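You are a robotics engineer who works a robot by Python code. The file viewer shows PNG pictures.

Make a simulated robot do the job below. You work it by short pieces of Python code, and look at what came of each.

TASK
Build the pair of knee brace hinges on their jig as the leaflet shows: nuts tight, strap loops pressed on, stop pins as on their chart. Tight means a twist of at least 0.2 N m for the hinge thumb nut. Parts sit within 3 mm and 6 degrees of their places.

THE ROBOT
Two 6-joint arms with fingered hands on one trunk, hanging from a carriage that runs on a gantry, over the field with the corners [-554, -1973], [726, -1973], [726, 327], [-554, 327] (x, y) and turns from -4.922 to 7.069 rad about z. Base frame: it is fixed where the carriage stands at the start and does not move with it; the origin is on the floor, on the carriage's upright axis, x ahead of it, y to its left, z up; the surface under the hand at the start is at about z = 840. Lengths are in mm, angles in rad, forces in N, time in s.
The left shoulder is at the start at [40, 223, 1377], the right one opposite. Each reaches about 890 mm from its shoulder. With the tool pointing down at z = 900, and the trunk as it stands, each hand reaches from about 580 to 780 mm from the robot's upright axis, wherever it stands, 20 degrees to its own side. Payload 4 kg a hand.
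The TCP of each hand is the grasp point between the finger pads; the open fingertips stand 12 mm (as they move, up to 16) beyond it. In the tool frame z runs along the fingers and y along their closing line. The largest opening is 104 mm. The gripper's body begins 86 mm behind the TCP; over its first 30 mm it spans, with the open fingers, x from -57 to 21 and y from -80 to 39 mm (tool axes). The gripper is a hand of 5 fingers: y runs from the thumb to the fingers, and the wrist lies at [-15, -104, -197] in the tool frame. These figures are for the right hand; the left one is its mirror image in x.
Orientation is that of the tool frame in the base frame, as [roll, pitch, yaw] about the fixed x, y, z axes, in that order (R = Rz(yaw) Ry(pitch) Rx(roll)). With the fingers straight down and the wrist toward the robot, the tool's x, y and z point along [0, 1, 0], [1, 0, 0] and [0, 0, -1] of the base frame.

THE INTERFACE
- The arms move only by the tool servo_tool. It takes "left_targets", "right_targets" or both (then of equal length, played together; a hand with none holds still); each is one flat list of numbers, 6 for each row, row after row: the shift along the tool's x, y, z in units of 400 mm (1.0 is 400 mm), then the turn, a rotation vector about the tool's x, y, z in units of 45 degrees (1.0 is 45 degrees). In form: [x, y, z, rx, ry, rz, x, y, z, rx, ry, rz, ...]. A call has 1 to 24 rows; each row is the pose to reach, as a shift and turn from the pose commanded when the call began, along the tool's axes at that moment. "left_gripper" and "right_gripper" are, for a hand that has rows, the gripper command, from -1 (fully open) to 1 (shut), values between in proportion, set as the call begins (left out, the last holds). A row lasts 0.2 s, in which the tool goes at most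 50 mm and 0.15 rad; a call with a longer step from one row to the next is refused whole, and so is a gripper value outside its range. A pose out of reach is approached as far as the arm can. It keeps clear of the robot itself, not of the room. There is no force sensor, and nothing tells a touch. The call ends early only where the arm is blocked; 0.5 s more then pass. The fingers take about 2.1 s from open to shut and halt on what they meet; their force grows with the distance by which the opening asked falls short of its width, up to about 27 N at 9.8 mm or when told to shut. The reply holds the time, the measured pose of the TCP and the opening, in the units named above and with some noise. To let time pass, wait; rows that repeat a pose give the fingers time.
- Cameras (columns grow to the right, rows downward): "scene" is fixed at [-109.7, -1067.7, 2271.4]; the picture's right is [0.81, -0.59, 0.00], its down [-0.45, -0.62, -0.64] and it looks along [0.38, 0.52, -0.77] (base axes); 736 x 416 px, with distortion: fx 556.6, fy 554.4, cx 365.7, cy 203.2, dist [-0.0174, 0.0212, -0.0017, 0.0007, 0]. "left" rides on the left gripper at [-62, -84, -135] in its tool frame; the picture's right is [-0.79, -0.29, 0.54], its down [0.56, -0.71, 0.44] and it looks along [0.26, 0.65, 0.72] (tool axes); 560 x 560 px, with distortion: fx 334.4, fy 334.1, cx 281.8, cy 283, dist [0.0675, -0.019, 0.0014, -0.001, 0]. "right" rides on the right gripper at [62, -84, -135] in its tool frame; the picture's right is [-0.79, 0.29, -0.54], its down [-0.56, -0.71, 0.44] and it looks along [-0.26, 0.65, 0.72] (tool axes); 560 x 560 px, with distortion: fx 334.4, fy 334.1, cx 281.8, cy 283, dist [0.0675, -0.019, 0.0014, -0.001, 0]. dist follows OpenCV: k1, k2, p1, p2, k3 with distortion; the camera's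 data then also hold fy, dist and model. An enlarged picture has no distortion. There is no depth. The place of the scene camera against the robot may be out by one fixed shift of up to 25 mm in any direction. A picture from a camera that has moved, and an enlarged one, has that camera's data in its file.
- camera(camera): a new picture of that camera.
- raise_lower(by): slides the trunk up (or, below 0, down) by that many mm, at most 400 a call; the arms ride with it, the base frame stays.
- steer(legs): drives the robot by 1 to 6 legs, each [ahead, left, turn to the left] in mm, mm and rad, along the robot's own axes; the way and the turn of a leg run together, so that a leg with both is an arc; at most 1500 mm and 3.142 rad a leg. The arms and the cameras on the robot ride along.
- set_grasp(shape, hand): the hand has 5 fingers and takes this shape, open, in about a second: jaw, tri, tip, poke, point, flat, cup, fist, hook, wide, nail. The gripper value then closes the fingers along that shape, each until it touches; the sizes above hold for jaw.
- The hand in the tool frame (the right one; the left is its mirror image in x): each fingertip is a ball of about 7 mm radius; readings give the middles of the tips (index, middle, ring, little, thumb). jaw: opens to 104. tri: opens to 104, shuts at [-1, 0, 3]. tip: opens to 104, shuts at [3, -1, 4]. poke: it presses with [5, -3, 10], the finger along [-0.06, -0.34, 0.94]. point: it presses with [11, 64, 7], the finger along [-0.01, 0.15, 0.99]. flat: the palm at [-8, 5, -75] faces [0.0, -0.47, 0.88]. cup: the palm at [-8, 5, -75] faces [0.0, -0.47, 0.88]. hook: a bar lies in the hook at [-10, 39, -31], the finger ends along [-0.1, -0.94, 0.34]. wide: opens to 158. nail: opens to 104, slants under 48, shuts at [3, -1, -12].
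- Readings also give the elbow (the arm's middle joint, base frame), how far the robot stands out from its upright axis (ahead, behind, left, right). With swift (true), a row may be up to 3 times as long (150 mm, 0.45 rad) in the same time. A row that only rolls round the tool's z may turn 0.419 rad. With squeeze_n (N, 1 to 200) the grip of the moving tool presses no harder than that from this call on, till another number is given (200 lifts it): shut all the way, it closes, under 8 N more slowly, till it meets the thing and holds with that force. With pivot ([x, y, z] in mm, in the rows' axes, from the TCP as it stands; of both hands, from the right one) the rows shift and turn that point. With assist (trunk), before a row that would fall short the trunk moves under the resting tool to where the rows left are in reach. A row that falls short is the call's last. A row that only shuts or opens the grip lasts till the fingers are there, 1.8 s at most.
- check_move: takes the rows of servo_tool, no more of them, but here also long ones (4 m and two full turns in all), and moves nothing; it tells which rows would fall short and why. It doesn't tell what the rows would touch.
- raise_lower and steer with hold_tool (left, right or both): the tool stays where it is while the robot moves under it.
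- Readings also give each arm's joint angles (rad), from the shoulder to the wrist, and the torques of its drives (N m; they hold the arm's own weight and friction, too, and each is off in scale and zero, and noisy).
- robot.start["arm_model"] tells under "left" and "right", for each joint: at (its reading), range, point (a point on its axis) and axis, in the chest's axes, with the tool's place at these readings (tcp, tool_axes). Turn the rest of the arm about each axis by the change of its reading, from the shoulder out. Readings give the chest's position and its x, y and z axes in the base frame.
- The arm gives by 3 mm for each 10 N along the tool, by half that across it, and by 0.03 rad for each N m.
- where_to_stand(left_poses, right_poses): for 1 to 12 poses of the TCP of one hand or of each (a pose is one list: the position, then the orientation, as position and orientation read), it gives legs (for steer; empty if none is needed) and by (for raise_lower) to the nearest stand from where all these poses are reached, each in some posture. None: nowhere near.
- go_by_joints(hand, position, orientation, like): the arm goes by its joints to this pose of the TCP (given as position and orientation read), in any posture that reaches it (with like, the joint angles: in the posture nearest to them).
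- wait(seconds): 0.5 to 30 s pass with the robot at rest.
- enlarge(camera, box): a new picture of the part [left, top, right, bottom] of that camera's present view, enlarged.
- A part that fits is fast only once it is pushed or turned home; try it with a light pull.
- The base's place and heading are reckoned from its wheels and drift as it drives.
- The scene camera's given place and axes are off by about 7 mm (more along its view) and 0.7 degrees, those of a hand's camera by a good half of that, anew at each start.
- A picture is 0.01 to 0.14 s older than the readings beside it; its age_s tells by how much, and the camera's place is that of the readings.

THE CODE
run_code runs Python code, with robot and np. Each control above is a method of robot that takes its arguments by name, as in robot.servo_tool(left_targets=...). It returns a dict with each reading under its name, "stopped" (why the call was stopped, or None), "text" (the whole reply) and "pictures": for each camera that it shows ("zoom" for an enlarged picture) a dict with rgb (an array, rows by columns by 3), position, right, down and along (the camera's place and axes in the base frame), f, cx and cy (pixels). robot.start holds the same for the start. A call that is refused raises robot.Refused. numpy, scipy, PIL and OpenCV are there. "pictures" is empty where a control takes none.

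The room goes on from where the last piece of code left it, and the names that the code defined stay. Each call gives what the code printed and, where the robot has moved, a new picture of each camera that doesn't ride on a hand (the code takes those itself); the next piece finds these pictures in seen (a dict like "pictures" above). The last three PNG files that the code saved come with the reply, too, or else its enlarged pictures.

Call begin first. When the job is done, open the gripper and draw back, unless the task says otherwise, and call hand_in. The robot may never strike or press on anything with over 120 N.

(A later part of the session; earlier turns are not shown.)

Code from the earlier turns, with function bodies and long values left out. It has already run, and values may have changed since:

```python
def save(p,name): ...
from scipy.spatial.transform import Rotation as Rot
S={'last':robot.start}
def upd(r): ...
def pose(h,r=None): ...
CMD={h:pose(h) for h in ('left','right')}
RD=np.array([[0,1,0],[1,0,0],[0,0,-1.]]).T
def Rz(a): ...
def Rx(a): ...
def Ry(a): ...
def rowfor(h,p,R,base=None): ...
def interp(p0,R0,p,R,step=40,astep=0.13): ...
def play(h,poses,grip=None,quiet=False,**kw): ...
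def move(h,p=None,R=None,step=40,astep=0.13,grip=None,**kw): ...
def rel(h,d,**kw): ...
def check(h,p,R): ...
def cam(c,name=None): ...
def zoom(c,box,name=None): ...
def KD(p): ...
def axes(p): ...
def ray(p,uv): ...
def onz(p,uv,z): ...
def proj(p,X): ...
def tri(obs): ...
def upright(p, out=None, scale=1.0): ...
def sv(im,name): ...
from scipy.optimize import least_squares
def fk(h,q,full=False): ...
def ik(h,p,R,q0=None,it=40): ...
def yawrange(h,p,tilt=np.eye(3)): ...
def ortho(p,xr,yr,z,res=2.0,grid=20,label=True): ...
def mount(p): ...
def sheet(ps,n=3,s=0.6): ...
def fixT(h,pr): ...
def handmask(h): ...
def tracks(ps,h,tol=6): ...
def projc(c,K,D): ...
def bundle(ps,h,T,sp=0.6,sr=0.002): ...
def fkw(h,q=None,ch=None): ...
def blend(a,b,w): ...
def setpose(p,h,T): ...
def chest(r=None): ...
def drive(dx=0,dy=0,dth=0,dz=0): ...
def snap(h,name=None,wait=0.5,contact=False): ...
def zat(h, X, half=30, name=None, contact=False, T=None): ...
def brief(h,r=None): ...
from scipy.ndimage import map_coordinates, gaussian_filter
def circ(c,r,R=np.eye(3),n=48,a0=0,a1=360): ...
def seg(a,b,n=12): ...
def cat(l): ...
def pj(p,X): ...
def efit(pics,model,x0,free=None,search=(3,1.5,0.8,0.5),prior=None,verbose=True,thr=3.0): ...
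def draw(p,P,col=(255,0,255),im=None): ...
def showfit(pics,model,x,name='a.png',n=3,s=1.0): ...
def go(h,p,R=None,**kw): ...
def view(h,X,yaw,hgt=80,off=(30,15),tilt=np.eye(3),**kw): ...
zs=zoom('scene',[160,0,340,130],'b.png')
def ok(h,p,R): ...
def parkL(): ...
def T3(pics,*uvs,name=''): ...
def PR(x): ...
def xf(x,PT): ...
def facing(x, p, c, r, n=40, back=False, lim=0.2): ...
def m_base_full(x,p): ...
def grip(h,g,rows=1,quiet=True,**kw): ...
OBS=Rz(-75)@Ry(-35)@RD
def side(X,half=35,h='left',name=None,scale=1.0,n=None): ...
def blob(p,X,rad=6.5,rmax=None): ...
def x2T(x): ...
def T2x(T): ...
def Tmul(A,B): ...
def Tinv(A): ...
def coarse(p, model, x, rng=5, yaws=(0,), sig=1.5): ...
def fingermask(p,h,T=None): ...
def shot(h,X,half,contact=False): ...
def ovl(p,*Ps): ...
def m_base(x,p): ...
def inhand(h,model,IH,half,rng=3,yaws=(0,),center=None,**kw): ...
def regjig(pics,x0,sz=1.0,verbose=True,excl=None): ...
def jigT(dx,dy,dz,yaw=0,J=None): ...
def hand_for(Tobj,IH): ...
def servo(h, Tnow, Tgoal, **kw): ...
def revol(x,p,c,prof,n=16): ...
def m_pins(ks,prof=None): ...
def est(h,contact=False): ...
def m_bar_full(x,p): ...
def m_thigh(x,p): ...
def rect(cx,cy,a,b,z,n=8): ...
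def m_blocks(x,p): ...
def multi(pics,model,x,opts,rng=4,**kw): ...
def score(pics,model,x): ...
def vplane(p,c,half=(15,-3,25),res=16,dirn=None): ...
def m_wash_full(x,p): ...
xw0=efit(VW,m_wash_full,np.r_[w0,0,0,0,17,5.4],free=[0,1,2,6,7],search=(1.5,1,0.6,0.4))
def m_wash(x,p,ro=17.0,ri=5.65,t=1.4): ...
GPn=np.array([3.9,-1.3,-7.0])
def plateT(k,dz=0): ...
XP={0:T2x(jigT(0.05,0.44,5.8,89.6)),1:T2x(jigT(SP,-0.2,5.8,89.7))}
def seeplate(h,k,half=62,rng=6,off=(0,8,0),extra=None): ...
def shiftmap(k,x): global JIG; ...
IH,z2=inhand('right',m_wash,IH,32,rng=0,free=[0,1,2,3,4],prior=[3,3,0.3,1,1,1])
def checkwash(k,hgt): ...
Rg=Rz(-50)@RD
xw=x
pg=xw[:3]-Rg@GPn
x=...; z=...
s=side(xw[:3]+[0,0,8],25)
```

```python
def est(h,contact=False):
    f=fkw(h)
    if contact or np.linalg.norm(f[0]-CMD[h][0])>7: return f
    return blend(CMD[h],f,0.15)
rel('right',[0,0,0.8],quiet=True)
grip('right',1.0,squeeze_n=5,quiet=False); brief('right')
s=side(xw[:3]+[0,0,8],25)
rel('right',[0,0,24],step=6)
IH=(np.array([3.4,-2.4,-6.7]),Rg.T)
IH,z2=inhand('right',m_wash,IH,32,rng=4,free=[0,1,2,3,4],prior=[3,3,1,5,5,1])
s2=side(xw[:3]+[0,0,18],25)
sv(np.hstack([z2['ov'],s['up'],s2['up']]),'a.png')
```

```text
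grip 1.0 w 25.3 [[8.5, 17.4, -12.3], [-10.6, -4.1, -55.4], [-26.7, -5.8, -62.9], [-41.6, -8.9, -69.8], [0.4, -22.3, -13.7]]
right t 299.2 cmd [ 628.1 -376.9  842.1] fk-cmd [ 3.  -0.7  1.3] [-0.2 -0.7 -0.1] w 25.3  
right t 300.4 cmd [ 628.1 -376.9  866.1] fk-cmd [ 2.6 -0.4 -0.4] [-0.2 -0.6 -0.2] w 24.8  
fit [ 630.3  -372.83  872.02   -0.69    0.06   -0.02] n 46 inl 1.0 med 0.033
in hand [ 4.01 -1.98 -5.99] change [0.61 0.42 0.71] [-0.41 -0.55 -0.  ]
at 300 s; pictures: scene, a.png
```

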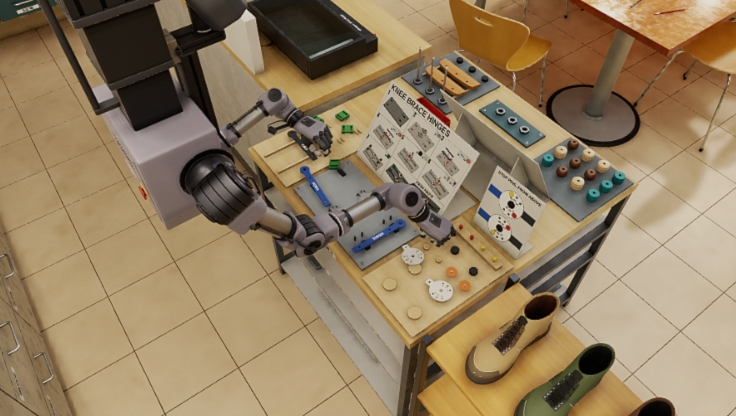

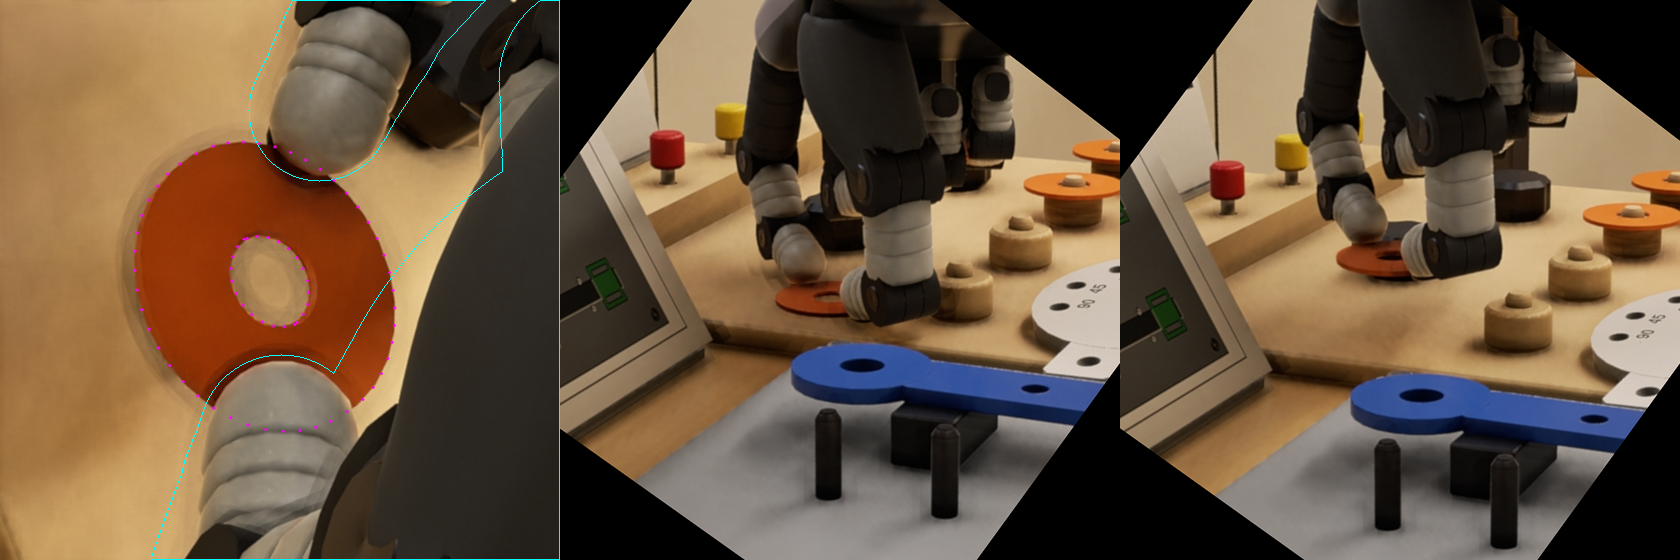

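```python
DEV={'left':[],'right':[]}
_play=play
def play(h,poses,grip=None,quiet=False,**kw):
    r=_play(h,poses,grip,quiet,**kw)
    f=fkw(h); m=pose(h); c=CMD[h]
    DEV[h].append(np.r_[f[0]-c[0],Rot.from_matrix(f[1]@c[1].T).as_rotvec(),m[0]-c[0],Rot.from_matrix(m[1]@c[1].T).as_rotvec()])
    return r
def resync(h,n=5):
    D=np.array(DEV[h][-n:]).mean(0); dp=D[:3]; dr=(D[3:6]+D[9:12])/2
    print('resync',h,dp.round(2),np.degrees(D[3:6]).round(2),'read',D[6:9].round(2),np.degrees(D[9:12]).round(2))
    CMD[h]=(CMD[h][0]+dp,Rot.from_rotvec(dr).as_matrix()@CMD[h][1]); DEV[h].clear()
move('right',[615,-377,900],step=15,quiet=True)
move('right',[590,-372,912],Rz(-35)@RD,step=15,quiet=True)
move('right',[570,-370,915],Rz(-15)@RD,step=15,quiet=True)
move('right',[555,-368,915],RD,step=15,quiet=True)
resync('right',4)
drive(-110,245)
def washer_over(k):
    global IH,z2
    go('right',XP[k][:3]+[0,0,34]-RD@IH[0],RD,step=15); upd(robot.wait(seconds=0.5))
    IH,z2=inhand('right',m_wash,IH,32,rng=2,free=[0,1,2,3,4],prior=[3,3,0.5,5,5,1])
    x,z=seeplate('right',k,rng=7,extra=[xf(z2['x'],circ([0,0,0],19))[0]])
    sv(np.hstack([z2['ov'],z['ov']]),'a.png'); return x
x=washer_over(0)
```

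```text
resync right [ 2.25 -0.74 -0.55] [-0.3  -0.6   0.09] read [ 1.5  -0.65 -0.78] [-0.34 -0.53  0.1 ]
base [-79.5, 189.3, -0.0] [-80.8, 191.3, 1376.5] [1.0, 0.0019, 0.0]
left t 307.2 cmd [391.4 291.2 960.2] fk-cmd [-1.7 -0.5 -0.1] [0.1 0.  0.1] w 27.1  
right t 307.2 cmd [ 445.1 -124.1  913.6] fk-cmd [-0.1 -0.4 -0.1] [-0.2  0.  -0.2] w 24.8  
right t 308.4 cmd [ 445.5 -125.5  886.5] fk-cmd [-0.3 -0.5 -0.7] [-0.2 -0.1 -0.2] w 24.8  
fit [ 443.33 -121.51  892.33   -1.64    1.     49.96] n 50 inl 1.0 med 0.041
in hand [ 4.03 -2.15 -5.95] change [ 0.03 -0.17  0.04] [-0.19 -1.24 -0.01]
fit [ 444.5  -121.88  858.41    0.      0.     89.85] n 80 inl 1.0 med 0.034
at 309 s; pictures: scene, a.png
```

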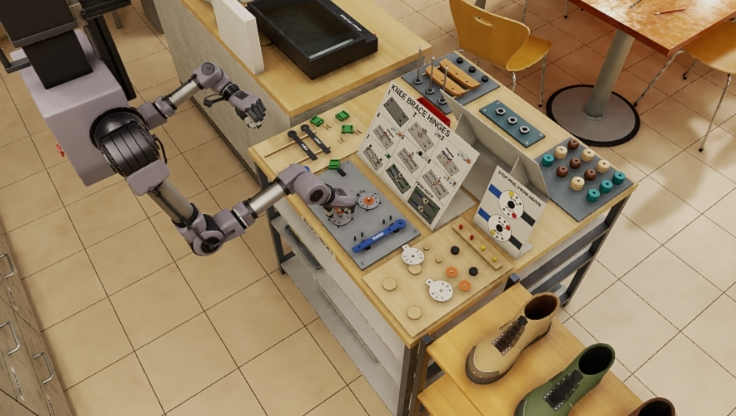

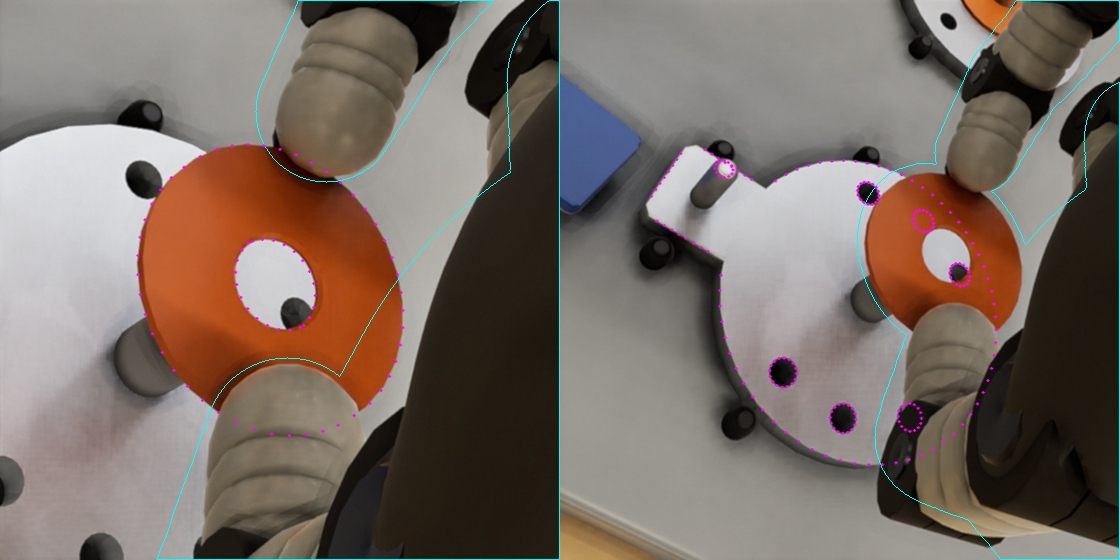

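```python
def washer_down(k,x,seat):
    global IH,z2
    shiftmap(k,x)
    servo('right',x2T(z2['x']),(XP[k][:3]+[0,0,26],Rz(z2['x'][5])),step=4,quiet=True)
    rel('right',[0,0,-9],step=3,quiet=True); upd(robot.wait(seconds=0.5))
    IH,z2=inhand('right',m_wash,IH,32,rng=0,free=[0,1,2,3,4],prior=[3,3,0.3,1,1,1])
    x,z=seeplate('right',k,rng=0,extra=[xf(z2['x'],circ([0,0,0],19))[0]])
    d=z2['x'][:3]-x[:3]; print(d); sv(z2['ov'],'b.png')
    assert np.hypot(*d[:2])<1.0
    rel('right',[-d[0],-d[1],seat+4.6-d[2]],step=3)
    grip('right',0.2)
    rel('right',[0,0,35],step=8); upd(robot.wait(seconds=0.5))
    checkwash(k,seat+1.4)
washer_down(0,x,0)
```

```text
map shift [ 0.96 -0.42 -0.07]
fit [ 444.53 -122.03  875.54   -0.02    0.08   49.96] n 50 inl 1.0 med 0.038
in hand [ 4.04 -2.13 -5.92] change [0.01 0.02 0.03] [ 0.04 -0.07  0.  ]
fit [ 444.77 -121.05  857.99    0.      0.     89.84] n 71 inl 1.0 med 0.031
[-0.241 -0.981 17.557]
Traceback (most recent call last):
  File "code70", line 15, in <module>
    washer_down(0,x,0)
    ~~~~~~~~~~~^^^^^^^
  File "code70", line 10, in washer_down
    assert np.hypot(*d[:2])<1.0
           ^^^^^^^^^^^^^^^^^^^^
AssertionError
at 311 s; pictures: scene, b.png
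```

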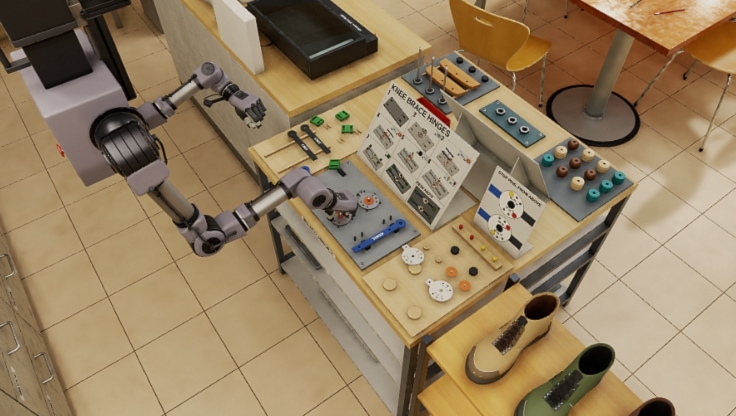

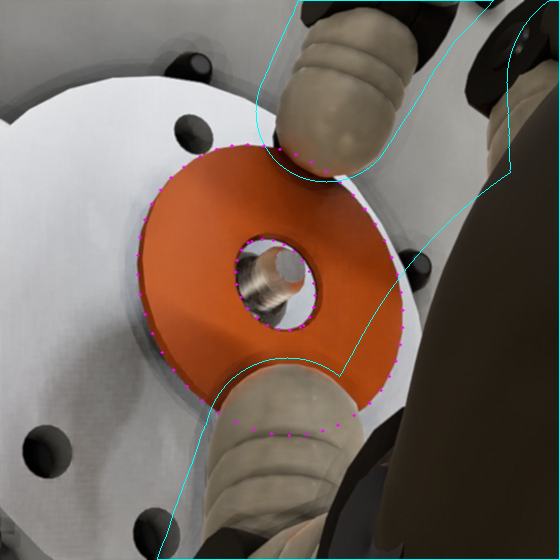

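```python
def washer_finish(k,seat):
    global IH,z2
    for it in range(4):
        IH,z2=inhand('right',m_wash,IH,32,rng=0,free=[0,1,2,3,4],prior=[3,3,0.3,1,1,1],verbose=False)
        x,z=seeplate('right',k,rng=0,extra=[xf(z2['x'],circ([0,0,0],19))[0]]+([circ(XP[k][:3]+[0,0,5],19)[0],rect(XP[k][0],XP[k][1]+40,11,40,XP[k][2]+5)[0]] if seat else []))
        d=z2['x'][:3]-x[:3]; print(d)
        if np.hypot(*d[:2])<0.45: break
        rel('right',[-0.8*d[0],-0.8*d[1],0],quiet=True); upd(robot.wait(seconds=0.5))
    else: raise RuntimeError('not centred')
    rel('right',[-0.5*d[0],-0.5*d[1],seat+4.6-d[2]],step=3)
    grip('right',0.2)
    rel('right',[0,0,35],step=8); upd(robot.wait(seconds=0.5))
    checkwash(k,seat+1.4)
washer_finish(0,0)
```

```text
in hand [ 4.04 -2.11 -5.9 ] change [-0.    0.02  0.02] [ 0.02 -0.03  0.  ]
fit [ 444.76 -121.05  857.99    0.      0.     89.82] n 71 inl 1.0 med 0.031
[-0.21  -0.981 17.527]
in hand [ 4.05 -2.1  -5.87] change [0.01 0.   0.02] [-0.04  0.09 -0.  ]
fit [ 445.18 -121.58  857.93    0.      0.     89.85] n 70 inl 1.0 med 0.031
[-0.476  0.517 17.521]
in hand [ 4.03 -2.08 -5.85] change [-0.02  0.02  0.02] [-0.02 -0.03 -0.  ]
fit [ 444.71 -121.44  857.98    0.      0.     89.85] n 70 inl 0.99 med 0.03
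[ 0.453 -0.19  17.466]
in hand [ 4.02 -2.08 -5.84] change [-0.02  0.01  0.01] [-0.01 -0.06  0.  ]
fit [ 444.51 -121.42  857.91    0.      0.     89.85] n 67 inl 0.97 med 0.028
[ 0.352 -0.098 17.529]
right t 315.4 cmd [ 446.6 -125.1  856.5] fk-cmd [-0.5 -0.6 -0.9] [-0.3 -0.1 -0.2] w 24.8  
right t 318.7 cmd [ 446.6 -125.1  891.5] fk-cmd [-0.5 -1.6 -0.1] [-0.   0.1 -0.3] w 39.9  
fit [ 445.28 -120.84  859.03    0.81    2.37    0.  ] n 50 inl 0.92 med 0.05
[0.776 1.044 0.612]
at 319 s; pictures: scene, a.png
```

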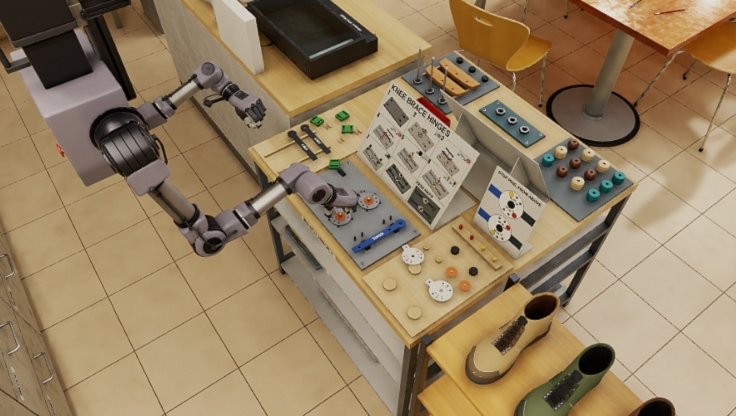

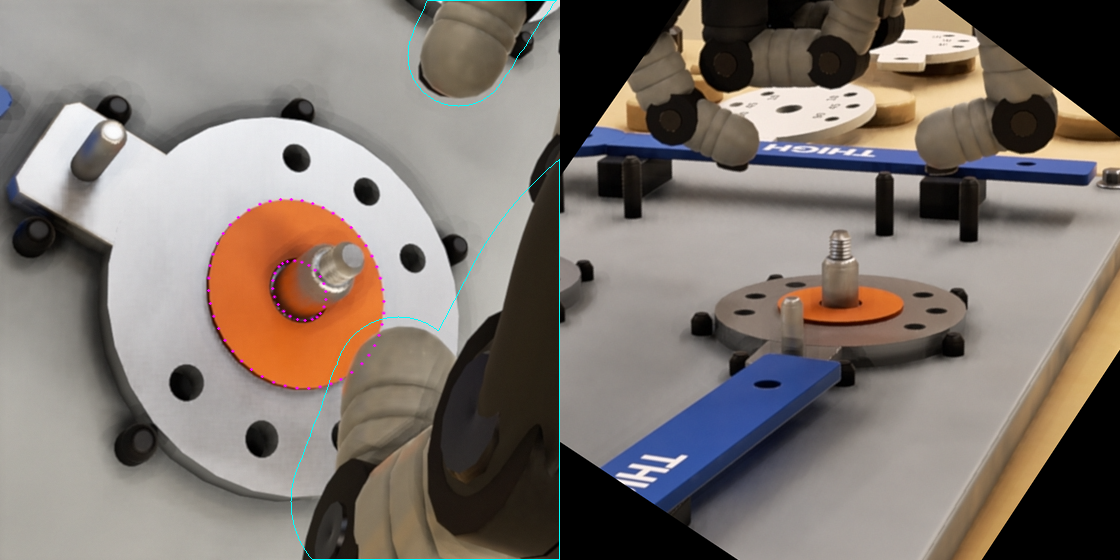

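```python
go('right',[440,-130,1000],RD,quiet=True)
go('left',[410,380,1020],OBS,quiet=True); go('left',[440,470,1040],Rz(-35)@Ry(-15)@RD,quiet=True); go('left',[440,480,1020],RD,quiet=True); go('left',[450,480,1000],RD,quiet=True)
resync('left',4)
drive(70,-380)
upd(robot.set_grasp(shape='tri',hand='left')); grip('left',-0.1)
VL=[]
for yaw in (-60,0,50):
    view('left',[557,78,862],yaw,90,off=(35,15)); VL.append(shot('left',[557,76,862],42))
sv(sheet(VL,3,1),'a.png')
```

```text
resync left [-2.2  -1.03 -0.7 ] [0.03 0.01 0.19] read [-1.8  -0.92  0.25] [ 0.05 -0.09  0.27]
base [-13.9, -187.0, 0.004] [-10.9, -187.7, 1377.1] [1.0, 0.0013, 0.0]
left t 329.2 cmd [517.9  99.7 999.9] fk-cmd [ 0.3 -1.   0.7] [-0.1 -0.2 -0.2] w 27.1  
right t 329.2 cmd [ 509.7 -509.3 1000.6] fk-cmd [ 0.2  0.5 -0. ] [ 0.3  0.  -0.2] w 39.9
at 340 s; pictures: scene, a.png
```

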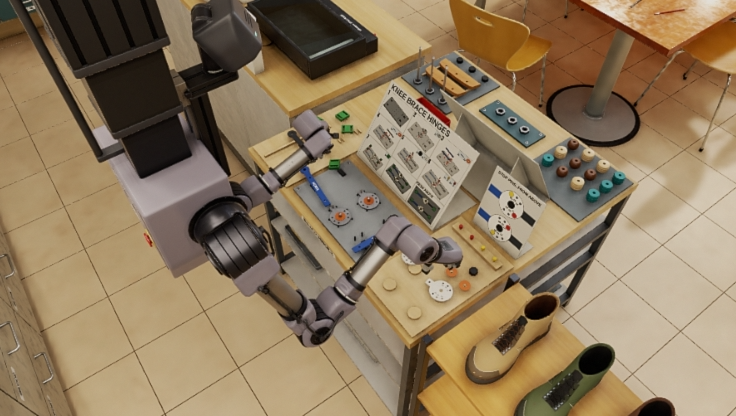

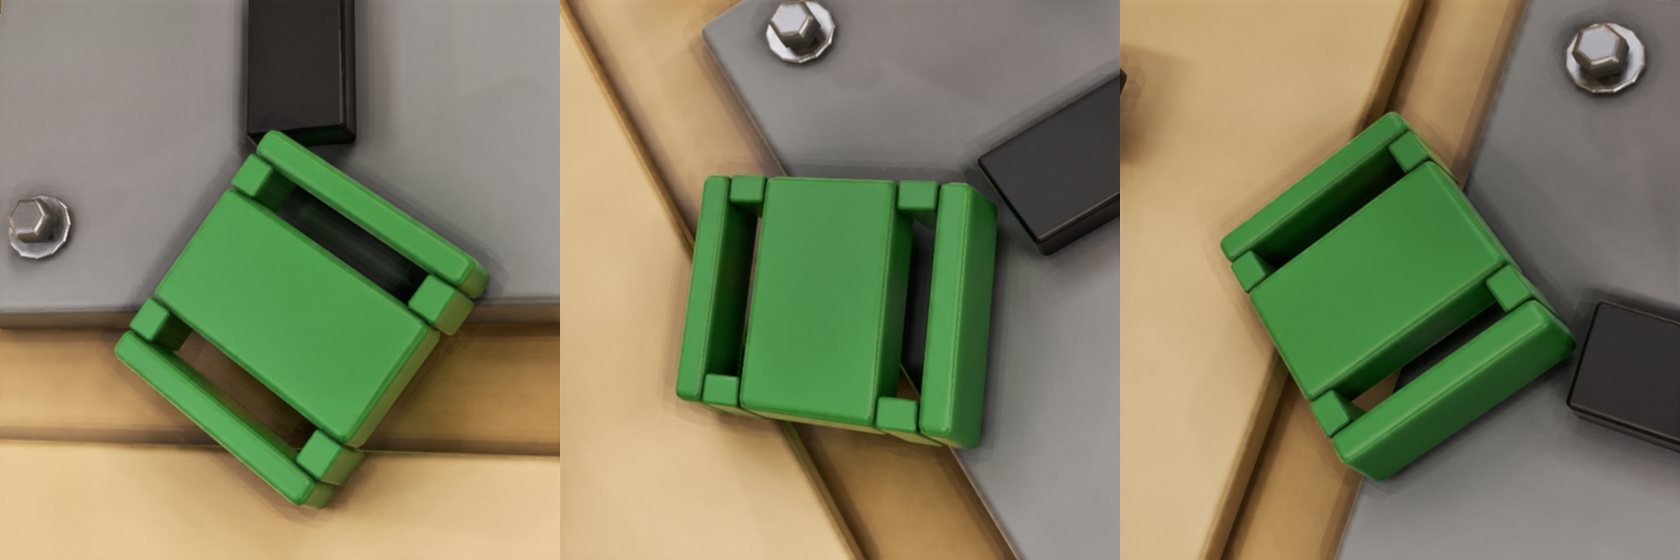

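```python
A_=T3(VL,(268,132),(405,186),(424,310),name='A');B_=T3(VL,(474,263),(386,430),(226,458),name='B');C_=T3(VL,(303,500),(120,395),(103,243),name='C');D_=T3(VL,(117,350),(148,179),(275,115),name='D')
print([np.linalg.norm(u-v) for u,v in ((A_,B_),(B_,C_),(C_,D_),(D_,A_))])
ex=(B_-A_+C_-D_); ex/=np.linalg.norm(ex); ey=(D_-A_+C_-B_); ey-=ex*(ey@ex); ey/=np.linalg.norm(ey); ez=np.cross(ex,ey)
if ez[2]<0: ey=-ey; ez=-ez
xl0=T2x(((A_+B_+C_+D_)/4,np.c_[ex,ey,ez])); print(xl0)
def redge(o,p0,p1,n1,n2,r,n=10):
    # rounded edge between faces n1,n2 of a box; returns points and whether it is a silhouette
    p0=np.array(p0,float);p1=np.array(p1,float);n1=np.array(n1,float);n2=np.array(n2,float)
    P,Tn=seg(p0-r*(n1+n2),p1-r*(n1+n2),n); d=P-o; N=np.cross(Tn,d); N/=np.linalg.norm(N,axis=1)[:,None]; N*=np.sign(N@(n1+n2))[:,None]
    m=(p0+p1)/2-o
    return P+r*N,Tn,(m@n1)*(m@n2)<0
def m_loop_full(x,p):
    a,b,H,bc,bw,r=x[6:12]; C,R=PR(x); o=R.T@(p['position']-C); l=[]; vis=[]
    Z=[0,0,1]
    def add(*A_,**k):
        P,Tn,v=redge(o,*A_,r,**k); l.append((P,Tn)); vis.append(v)
    for s in (1,-1):
        add([-a+1,s*b,0],[a-1,s*b,0],Z,[0,s,0],n=14); add([-a+1,s*b,-H],[a-1,s*b,-H],[0,0,-1],[0,s,0],n=14)
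        add([-a+5,s*bc,0],[a-5,s*bc,0],Z,[0,s,0],n=12); add([-a+5,s*bw,0],[a-5,s*bw,0],Z,[0,-s,0],n=12)
        add([s*a,-bc+1,0],[s*a,bc-1,0],Z,[s,0,0],n=12)
        for t in (1,-1):
            add([s*a,t*(bw+0.5),0],[s*a,t*(b-0.5),0],Z,[s,0,0],n=3)
            add([s*a,t*(bc+0.8),-H],[s*a,t*(b-0.8),-H],[0,0,-1],[s,0,0],n=6)
            add([s*a,t*b,-1],[s*a,t*b,-H+1],[s,0,0],[0,t,0],n=5)
    if 'lvis' not in p or p.get('lx') is None or np.abs(p['lx']-x[:6]).max()>3: p['lvis']=vis; p['lx']=np.array(x[:6])
    return xf(x,cat([e for e,v in zip(l,p['lvis']) if v]))
xs_=[]
x=efit(VL[:2],m_loop_full,np.r_[xl0,18,20.5,13,10,16,1],free=list(range(11)),search=(2,1.5,1,0.6,0.4))
x2=efit(VL[1:],m_loop_full,x,free=list(range(11)),search=(1.5,1,0.6,0.4))
sv(sheet([ovl(q,m_loop_full(xx,q)[0]) for q,xx in zip(VL,(x,x,x2))],3,1),'a.png')
```

```text
A [557.94  53.96 867.  ] [0.16 0.37 0.41]
B [530.08  74.18 863.33] [0.27 0.64 0.5 ]
C [554.38 106.54 859.59] [0.28 0.6  0.65]
D [581.94  86.16 862.33] [0.36 0.48 0.7 ]
[np.float64(34.61881834325821), np.float64(40.6433773065485), np.float64(34.385845636103305), np.float64(40.42905669577896)]
[556.084  80.209 863.06    5.981   5.328 143.776]
Traceback (most recent call last):
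  File "code73", line 29, in <module>
    x=efit(VL[:2],m_loop_full,np.r_[xl0,18,20.5,13,10,16,1],free=list(range(11)),search=(2,1.5,1,0.6,0.4))
  File "code17", line 37, in efit
    sol=least_squares(f,x[free],loss='cauchy',f_scale=max(0.12,s/4),diff_step=None,x_scale=1.0); x[free]=sol.x
  File "code17", line 34, in f
    r=[(((pj(p,model(xx,p)[0])-o[0])*o[1]).sum(1)/o[3])[o[2]] for p,o in zip(pics,obs)]
          ~~~~~~~~~~~~~~~~~~~~^~~~~
ValueError: operands could not be broadcast together with shapes (68,2) (80,2)
at 340 s; pictures: none, as the robot has not moved
```

```python
FRZ=[False]
_ls=least_squares
def least_squares(*a,**k):
    FRZ[0]=True
    try: return _ls(*a,**k)
    finally: FRZ[0]=False
def m_loop_full(x,p):
    a,b,H,bc,bw,r=x[6:12]; C,R=PR(x); o=R.T@(p['position']-C); l=[]; vis=[]
    Z=[0,0,1]; frz=FRZ[0] and 'lvis' in p; k_=[0]
    def add(*A_,**k):
        i=k_[0]; k_[0]+=1
        if frz and not p['lvis'][i]: return
        P,Tn,v=redge(o,*A_,r,**k); vis.append(v)
        if v or frz: l.append((P,Tn))
    for s in (1,-1):
        add([-a+1,s*b,0],[a-1,s*b,0],Z,[0,s,0],n=14); add([-a+1,s*b,-H],[a-1,s*b,-H],[0,0,-1],[0,s,0],n=14)
        add([-a+5,s*bc,0],[a-5,s*bc,0],Z,[0,s,0],n=12); add([-a+5,s*bw,0],[a-5,s*bw,0],Z,[0,-s,0],n=12)
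        add([s*a,-bc+1,0],[s*a,bc-1,0],Z,[s,0,0],n=12)
        for t in (1,-1):
            add([s*a,t*(bw+0.5),0],[s*a,t*(b-0.5),0],Z,[s,0,0],n=3)
            add([s*a,t*(bc+0.8),-H],[s*a,t*(b-0.8),-H],[0,0,-1],[s,0,0],n=6)
            add([s*a,t*b,-1],[s*a,t*b,-H+1],[s,0,0],[0,t,0],n=5)
    if not frz: p['lvis']=vis
    return xf(x,cat(l))
_efit=efit
def efit(pics,model,x0,**kw):
    verbose=kw.pop('verbose',True)
    def mm(x,p): return model(x,p)
    import io,contextlib
    x=np.array(x0,float); free=kw.get('free') or list(range(len(x))); search=kw.get('search',(3,1.5,0.8,0.5)); prior=kw.get('prior'); thr=kw.get('thr',3.0)
    ims=[gaussian_filter(p['rgb'].astype(np.float32),(1,1,0)) for p in pics]
    for s in search:
      for rep in range(2):
        obs=[]
        for p,im in zip(pics,ims):
            P,Tn=model(x,p); uv=pj(p,P); t=pj(p,P+0.1*Tn)-uv; t/=np.linalg.norm(t,axis=1)[:,None]+1e-9; nr=np.c_[t[:,1],-t[:,0]]
            sc_=p['f']/np.mean((P-p['position'])@p['along']); w=max(2.0,s*sc_)
            k=np.arange(-w-1,w+1.01,0.5); Q=uv[:,None]+k[None,:,None]*nr[:,None]
            prof=np.stack([map_coordinates(im[...,c],[Q[...,1],Q[...,0]],order=1,mode='nearest') for c in range(3)],-1)
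            g=np.linalg.norm(prof[:,2:]-prof[:,:-2],axis=-1); kk=k[1:-1]
            j=np.clip((g*np.exp(-0.5*(kk/w)**2)).argmax(1),1,len(kk)-2); ii=np.arange(len(j))
            for _ in range(3):   # climb to the unweighted peak
                j=np.clip(j+(g[ii,j+1]>g[ii,j])-((g[ii,j-1]>g[ii,j])&(g[ii,j+1]<=g[ii,j])).astype(int),1,len(kk)-2)
            a,b,c=g[ii,j-1],g[ii,j],g[ii,j+1]; off=np.clip(0.5*(a-c)/np.minimum(a-2*b+c,-1e-6),-1,1)*0.5
            H,W=im.shape[:2]
            vis=(uv[:,0]>2)&(uv[:,0]<W-3)&(uv[:,1]>2)&(uv[:,1]<H-3)
            if 'mask' in p: vis&=p['mask'][np.clip(uv[:,1],0,H-1).astype(int),np.clip(uv[:,0],0,W-1).astype(int)]>0
            obs.append((uv+(kk[j]+off)[:,None]*nr,nr,vis&(b>thr)&(b>=a)&(b>=c),sc_,vis))
        def f(y):
            xx=x.copy(); xx[free]=y
            r=[(((pj(p,model(xx,p)[0])-o[0])*o[1]).sum(1)/o[3])[o[2]] for p,o in zip(pics,obs)]
            if prior is not None: r.append(((xx-np.array(x0))/np.array(prior))[free]*0.3)
            return np.concatenate(r)
        sol=least_squares(f,x[free],loss='cauchy',f_scale=max(0.12,s/4),x_scale=1.0,max_nfev=15); x[free]=sol.x
    r=sol.fun[:sum(o[2].sum() for o in obs)]; nv=sum(o[4].sum() for o in obs); S['q']=(np.abs(r)<0.25).sum()/max(nv,1)
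    if verbose: print('fit',x.round(2),'n',nv,'good',round(S['q'],2),'med',np.median(np.abs(r)).round(3))
    return x
x=efit(VL[:2],m_loop_full,np.r_[xl0,18,20.5,13,10,16,1],free=list(range(11)),search=(2,1.5,1,0.6,0.4))
x2=efit(VL[1:],m_loop_full,x,free=list(range(11)),search=(1.5,1,0.6,0.4))
sv(sheet([ovl(q,m_loop_full(xx,q)[0]) for q,xx in zip(VL,(x,x,x2))],3,1),'a.png')
```

```text
fit [556.61  80.1  862.79   5.2    4.14 142.87  17.85  21.4   11.47  10.78  16.3    1.  ] n 172 good 0.82 med 0.037
fit [554.86  79.1  867.97   4.36   3.49 143.17  17.23  20.83  13.84   9.76  15.82   1.  ] n 184 good 0.74 med 0.07
at 340 s; pictures: a.png
```

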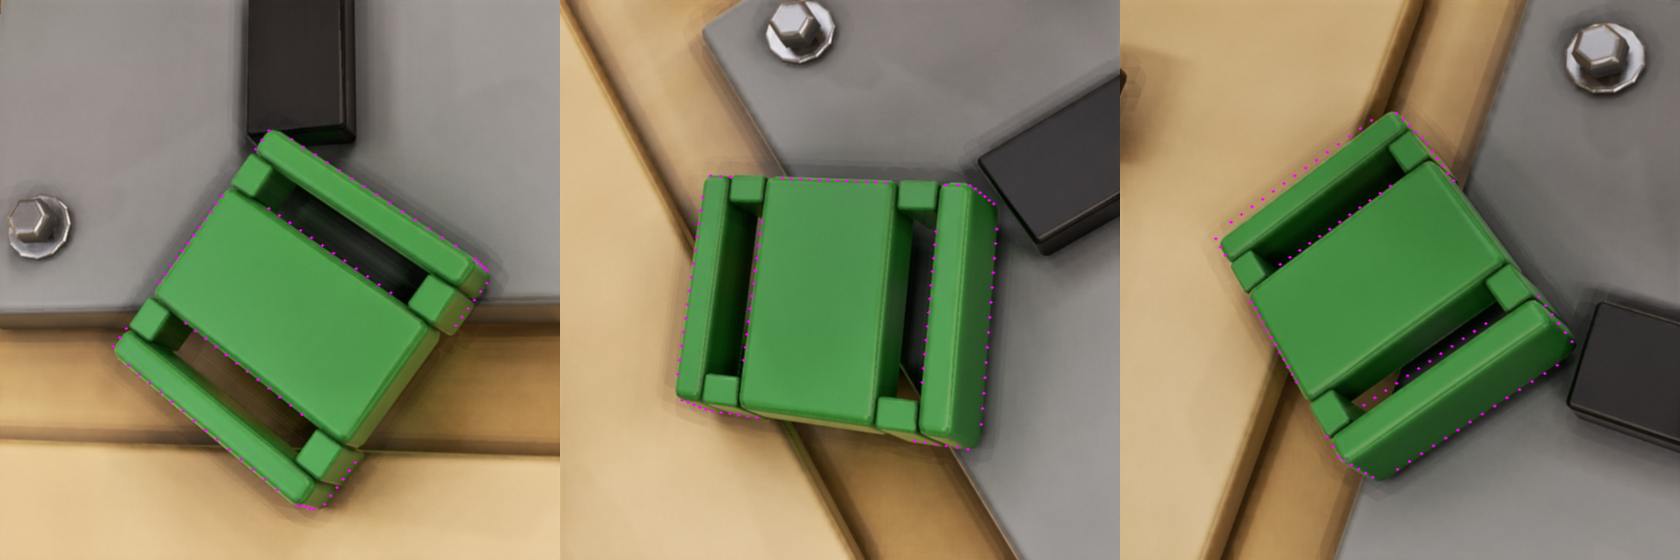

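```python
def perview(model,pics,n):
    def m(x,p):
        i=[q is p for q in pics].index(True); xx=np.array(x[:n]); xx[:3]+=x[n+3*i:n+3*i+3]
        return model(xx,p)
    return m
mm=perview(m_loop_full,VL,12)
x=efit(VL,mm,np.r_[xl0,17.8,21,12,10.2,16,1,np.zeros(9)],free=[3,4,5,6,7,8,9,10]+list(range(12,21)),search=(2,1.5,1,0.6,0.4),prior=[1]*3+[9]*3+[3]*6+[1,1,0.1]*3)
sv(sheet([ovl(q,mm(x,q)[0]) for q in VL],3,1),'a.png')
# side view of the loops with the other camera
```

```text
fit [556.08  80.21 863.06   6.11   5.56 143.03  17.68  21.37  11.9   10.74  16.57   1.     0.36   0.09   0.01   0.77  -0.12   0.01  -0.99   0.44  -0.02] n 264 good 0.87 med 0.061
at 340 s; pictures: a.png
```

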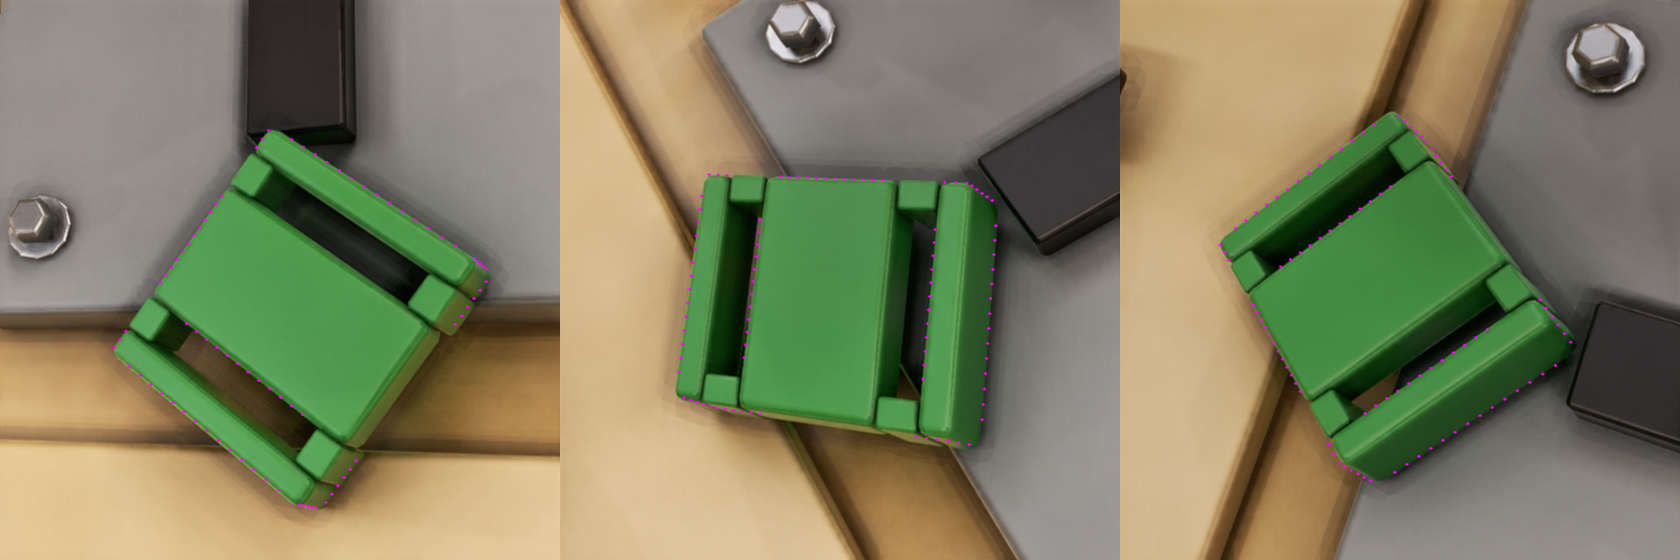

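```python
LP=[17.68,21.37,11.9,10.74,16.57,1.0]
def m_loop(x,p): return m_loop_full(np.r_[x[:6],LP],p)
GPl=np.array([1.0,-0.5,3.5])     # tri grasp point, left hand
xL=efit(VL[2:],m_loop,np.r_[x[:3]+x[18:21],x[3:6]],search=(1,0.6,0.4),prior=[3,3,0.5,2,2,2])
c,R=x2T(xL); Rg=R@Rz(-90)@RD; print(Rot.from_matrix(Rg@RD.T).as_euler('xyz',degrees=True))
pg=c+R@[0,0,-3.8]-Rg@GPl
grip('left',-0.08)
go('left',pg-Rg@[0,0,35],Rg); upd(robot.wait(seconds=0.5))
z=shot('left',c,42); x=efit([z],m_loop,coarse(z,m_loop,xL,rng=5),search=(1,0.6,0.4),prior=[3,3,0.5,2,2,2])
assert S['q']>0.6 and np.linalg.norm(x[:3]-xL[:3])<2.5
xL=x; c,R=x2T(xL); pg=c+R@[0,0,-3.8]-Rg@GPl
move('left',pg,step=7); upd(robot.wait(seconds=0.5))
z1=shot('left',c,48); x=efit([z1],m_loop,xL,search=(1.5,1,0.6,0.4),prior=[3,3,0.5,2,2,2])
sv(np.hstack([ovl(z,m_loop(xL,z)[0]),ovl(z1,m_loop(x,z1)[0])]),'a.png')
```

```text
fit [555.39  80.49 862.99   6.38   3.99 144.04] n 92 good 0.87 med 0.032
[-4.019  6.366 53.598]
left t 342.2 cmd [556.8  84.8 897.4] fk-cmd [-0.2  0.2  1. ] [-0.1 -0.1 -1.3] w 56.8  
fit [555.82  80.54 863.01   6.54   4.39 143.69] n 79 good 0.9 med 0.047
left t 344.1 cmd [556.9  80.3 862.7] fk-cmd [-0.2  1.3  1.6] [ 0.2 -0.3 -1.3] w 56.8  
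fit [555.73  80.04 862.99   6.24   4.68 144.06] n 72 good 0.88 med 0.07
at 345 s; pictures: scene, a.png
```

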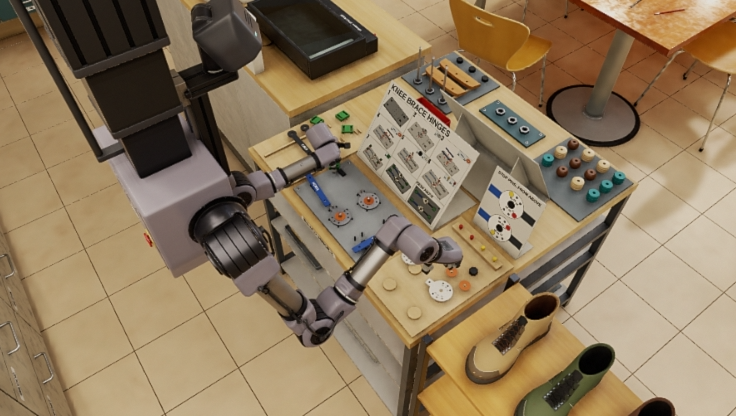

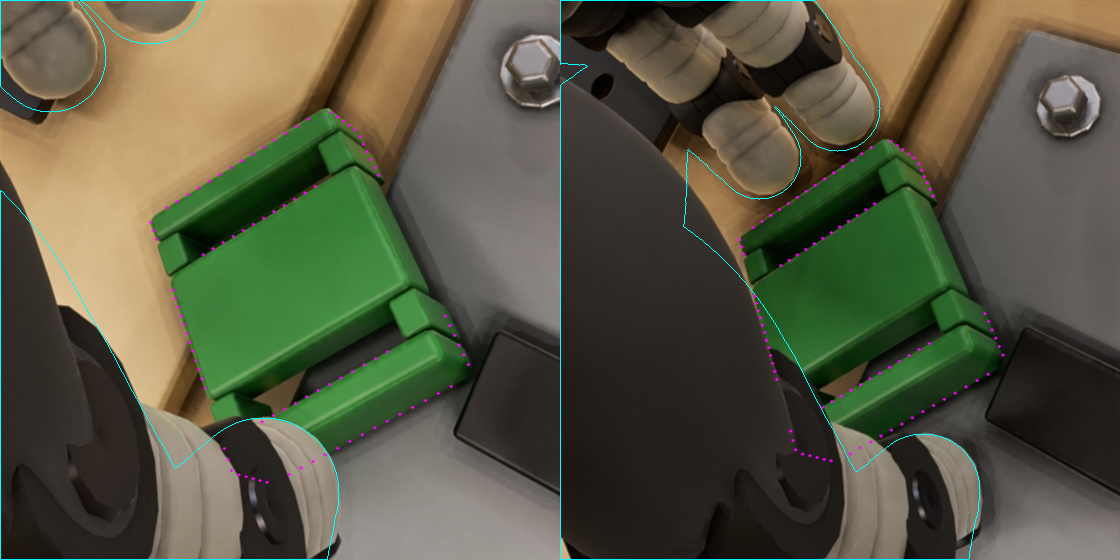

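```python
grip('left',1.0,squeeze_n=10,quiet=False)
IH=Tmul(Tinv(est('left')),x2T(x))
rel('left',[0,0,35],step=7)
IH,z2=inhand('left',m_loop,IH,42,rng=4,yaws=(-4,0,4),prior=[3,3,1,4,4,4])
sv(z2['ov'],'a.png')
print(S['last']['left_joint angles'],S['last']['text'][-300:])
```

```text
grip 1.0 w 38.2 [[-8.2, 24.8, 3.5], [10.2, 24.7, 3.2], [27.4, -4.8, -65.9], [42.1, -7.7, -70.0], [0.1, -27.7, 3.4]]
left t 348.6 cmd [556.9  80.3 897.7] fk-cmd [ 0.5 -0.   0.9] [ 0.  -0.3 -1.4] w 36.6  
fit [555.42  80.07 897.82   5.45   3.6  144.65] n 45 good 0.8 med 0.027
in hand [ 1.15 -1.11  0.08] change [ 0.37 -0.05  0.16] [-0.84  1.03 -0.71]
[0.353, -0.138, 0.0, 1.353, -0.531, -1.339, 0.988]  joints allow a turn about the tool's z of: [2.618, -1.396]
trunk travel left (down, up): [-550.0, 250.0]
robot x, y, heading: [-13.9, -187.0, 0.004]
stands out: [614.0, 94.0, 335.0, 385.0]
chest position: [-10.8, -187.7, 1377.1]
chest axes: [[1.0, 0.0013, 0.0], [-0.0013, 1.0, 0.0], [0.0, 0.0, 1.0]]
at 349 s; pictures: scene, a.png
```

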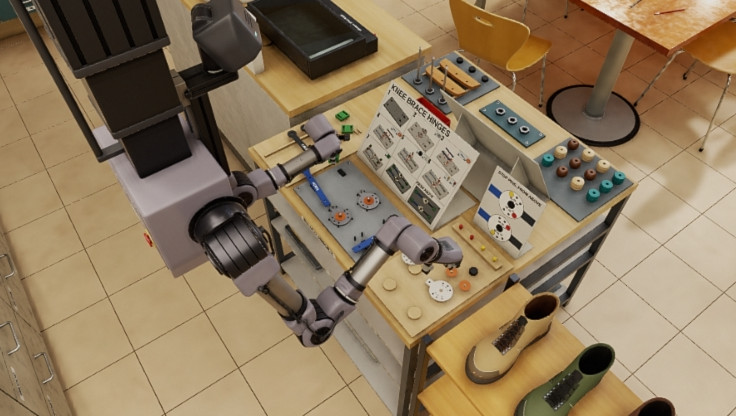

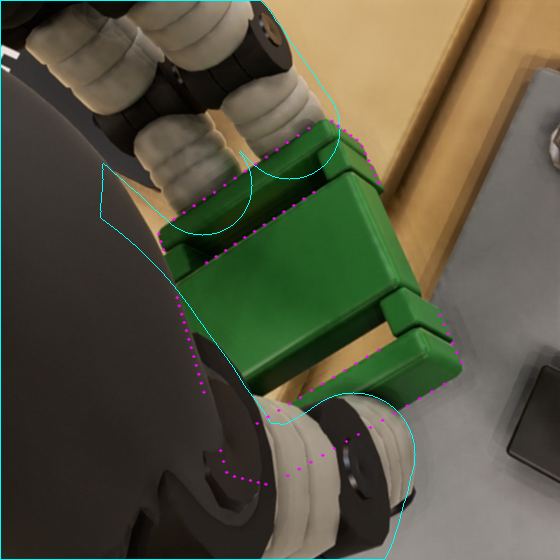

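```python
OBSR=Rz(75)@Ry(-35)@RD
Th=hand_for((np.array([520,90,1060.]),Rz(90)),IH)
go('left',[540,90,980],quiet=True); go('left',*Th)
go('right',[510,-400,1000],OBSR); go('right',[510,-270,950],OBSR)
upd(robot.wait(seconds=0.5))
IH,z2=inhand('left',m_loop,IH,42,rng=2,prior=[3,3,1,4,4,4])
s=zat('right',z2['x'][:3]-[0,0,8],20)
xs=efit([s],m_loop,coarse(s,m_loop,z2['x'],rng=1),free=[0,2],search=(3,2,1,0.6))
print(s['position'])
sv(vplane(s,xs[:3],(30,-24,10),16),'a.png')
```

```text
left t 351.7 cmd [ 521.1   88.8 1060.1] fk-cmd [-0.4  2.3  1.2] [ 0.3 -0.2 -1.5] w 36.7  
right t 354.4 cmd [ 510. -400. 1000.] fk-cmd [0.1 0.6 0.2] [ 0.1  0.1 -0.4] w 39.9  
right t 355.7 cmd [ 510. -270.  950.] fk-cmd [ 1.7 -0.2  1. ] [ 0.1  0.1 -0.5] w 39.9  
fit [ 520.15   90.48 1059.99    0.34   -0.97   89.25] n 44 good 0.86 med 0.027
in hand [ 1.36 -0.93  0.16] change [0.21 0.18 0.08] [0.36 0.95 0.51]
fit [ 513.6    81.25 1059.35    0.34   -0.97   89.25] n 92 good 0.42 med 0.211
[ 416.943 -397.182 1009.13 ]
at 356 s; pictures: scene, a.png
```

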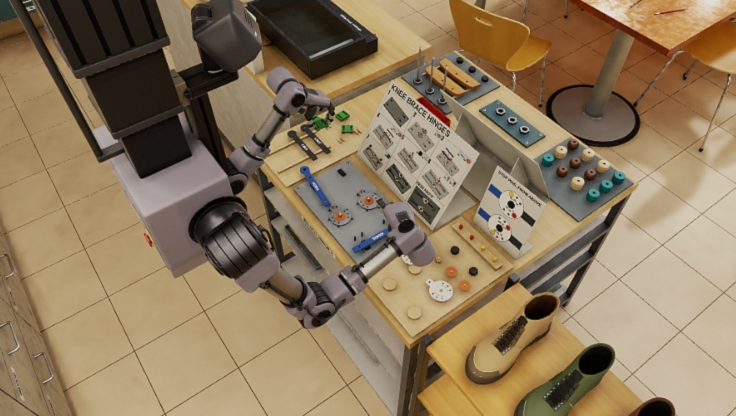

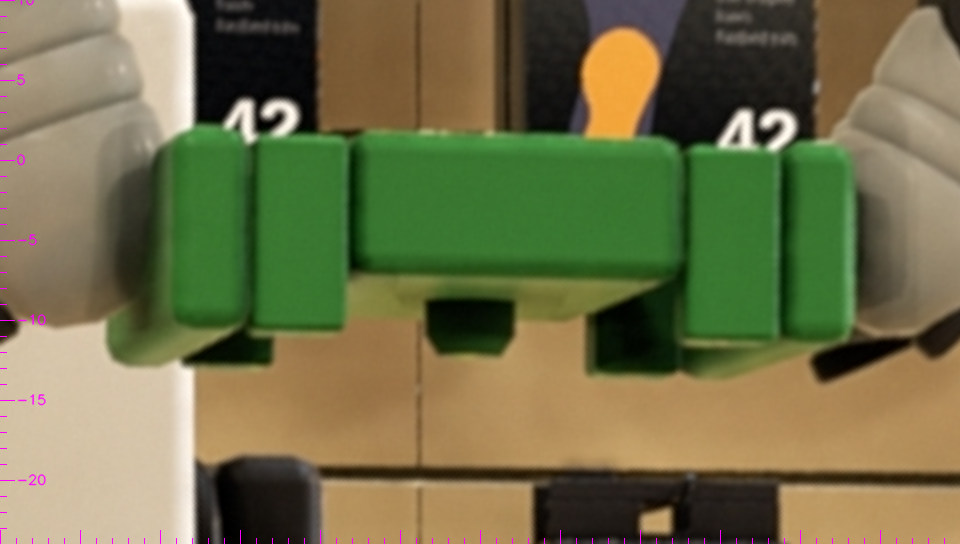

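```python
go('left',[480,170,980],quiet=True); go('left',[440,215,930],quiet=True); resync('left',3)
Th=hand_for((np.array([428,215,858+25.]),Rz(90)),IH)
go('left',*Th); upd(robot.wait(seconds=0.5))
IH,z2=inhand('left',m_loop,IH,42,rng=2,prior=[3,3,1,4,4,4])
p=snap('left')
sv(np.hstack([z2['ov'],ovl(p,rect(428,215,21.4,17.7,846)[0])]),'a.png')
```

```text
resync left [1.44 2.84 1.2 ] [ 0.16 -0.2  -1.47] read [2.17 3.42 0.44] [ 0.1  -0.16 -1.5 ]
left t 359.1 cmd [428.9 213.6 883.2] fk-cmd [ 2.1 -0.2 -1.6] [-0.  -0.2 -0.1] w 35.9  
fit [428.41 214.88 882.63   0.27  -0.49  90.32] n 45 good 0.91 med 0.032
in hand [ 1.22 -0.84  0.31] change [-0.15  0.09  0.15] [ 0.29  0.47 -0.35]
at 360 s; pictures: scene, a.png
```

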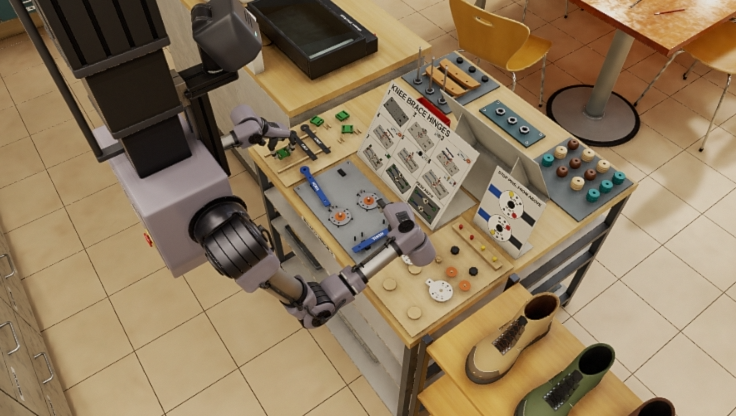

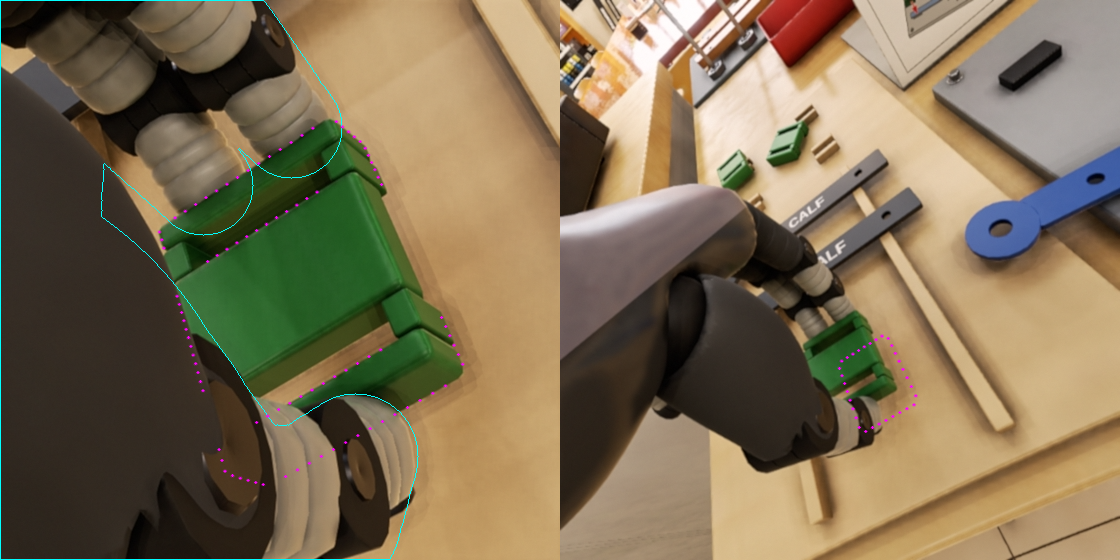

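```python
servo('left',x2T(z2['x']),(np.array([428,215,859.0]),Rz(90)),step=6)
grip('left',-0.05)
rel('left',[0,0,45],step=10); upd(robot.wait(seconds=0.5))
z=shot('left',[428,215,858],42); xL0=efit([z],m_loop,coarse(z,m_loop,np.array([428,215,858,0,0,90.]),rng=4),search=(1,0.6,0.4),prior=[3,3,1,4,4,4])
go('left',[490,120,980],RD,quiet=True)
go('right',[510,-400,1030],OBSR,quiet=True); go('right',[510,-480,1100],Ry(-15)@RD,quiet=True)
pa=snap('right'); go('right',[510,-480,1100],Rz(-60)@Ry(-15)@RD,quiet=True); pb=snap('right')
zs=zoom('scene',[440,260,680,416])
sv(np.hstack([ovl(z,m_loop(xL0,z)[0]),pb['rgb']]),'a.png'); save(zs,'b.png')
```

```text
left t 361.2 cmd [428.5 213.8 859.6] fk-cmd [3.  0.  0.7] [-0.2 -0.2  0.2] w 36.1  
left t 366.3 cmd [428.5 213.8 904.6] fk-cmd [ 1.7  0.5 -1.7] [-0.2  0.   0.3] w 55.5  
fit [432.36 214.26 861.61   0.2    0.54  91.36] n 81 good 0.91 med 0.037
Traceback (most recent call last):
  File "code80", line 8, in <module>
    pa=snap('right'); go('right',[510,-480,1100],Rz(-60)@Ry(-15)@RD,quiet=True); pb=snap('right')
                      ~~^^^^^^^^^^^^^^^^^^^^^^^^^^^^^^^^^^^^^^^^^^^^^^^^^^^^^^^
  File "code17", line 56, in go
    if not tx.startswith('every'): raise RuntimeError(tx[:420])
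                                   ^^^^^^^^^^^^^^^^^^^^^^^^^^^^
RuntimeError: right hand would fall short: row 5, 6, 7, 8, 9 (row 5: the arm would meet the robot's body; short by 0.0 mm and 0.14 rad; another posture of the arm reaches the last pose; with assist the robot looks for a place from which the rows are in reach)
right fingertips at the last pose, as now bent (base frame): [[529.0, -496.0, 1117.0], [494.0, -471.0, 1144.0], [478.0, -474.0, 1152.0], [462.0, -478.0, 1157.0], [495.0, -452
at 373 s; pictures: scene, 808_zoom.png
```

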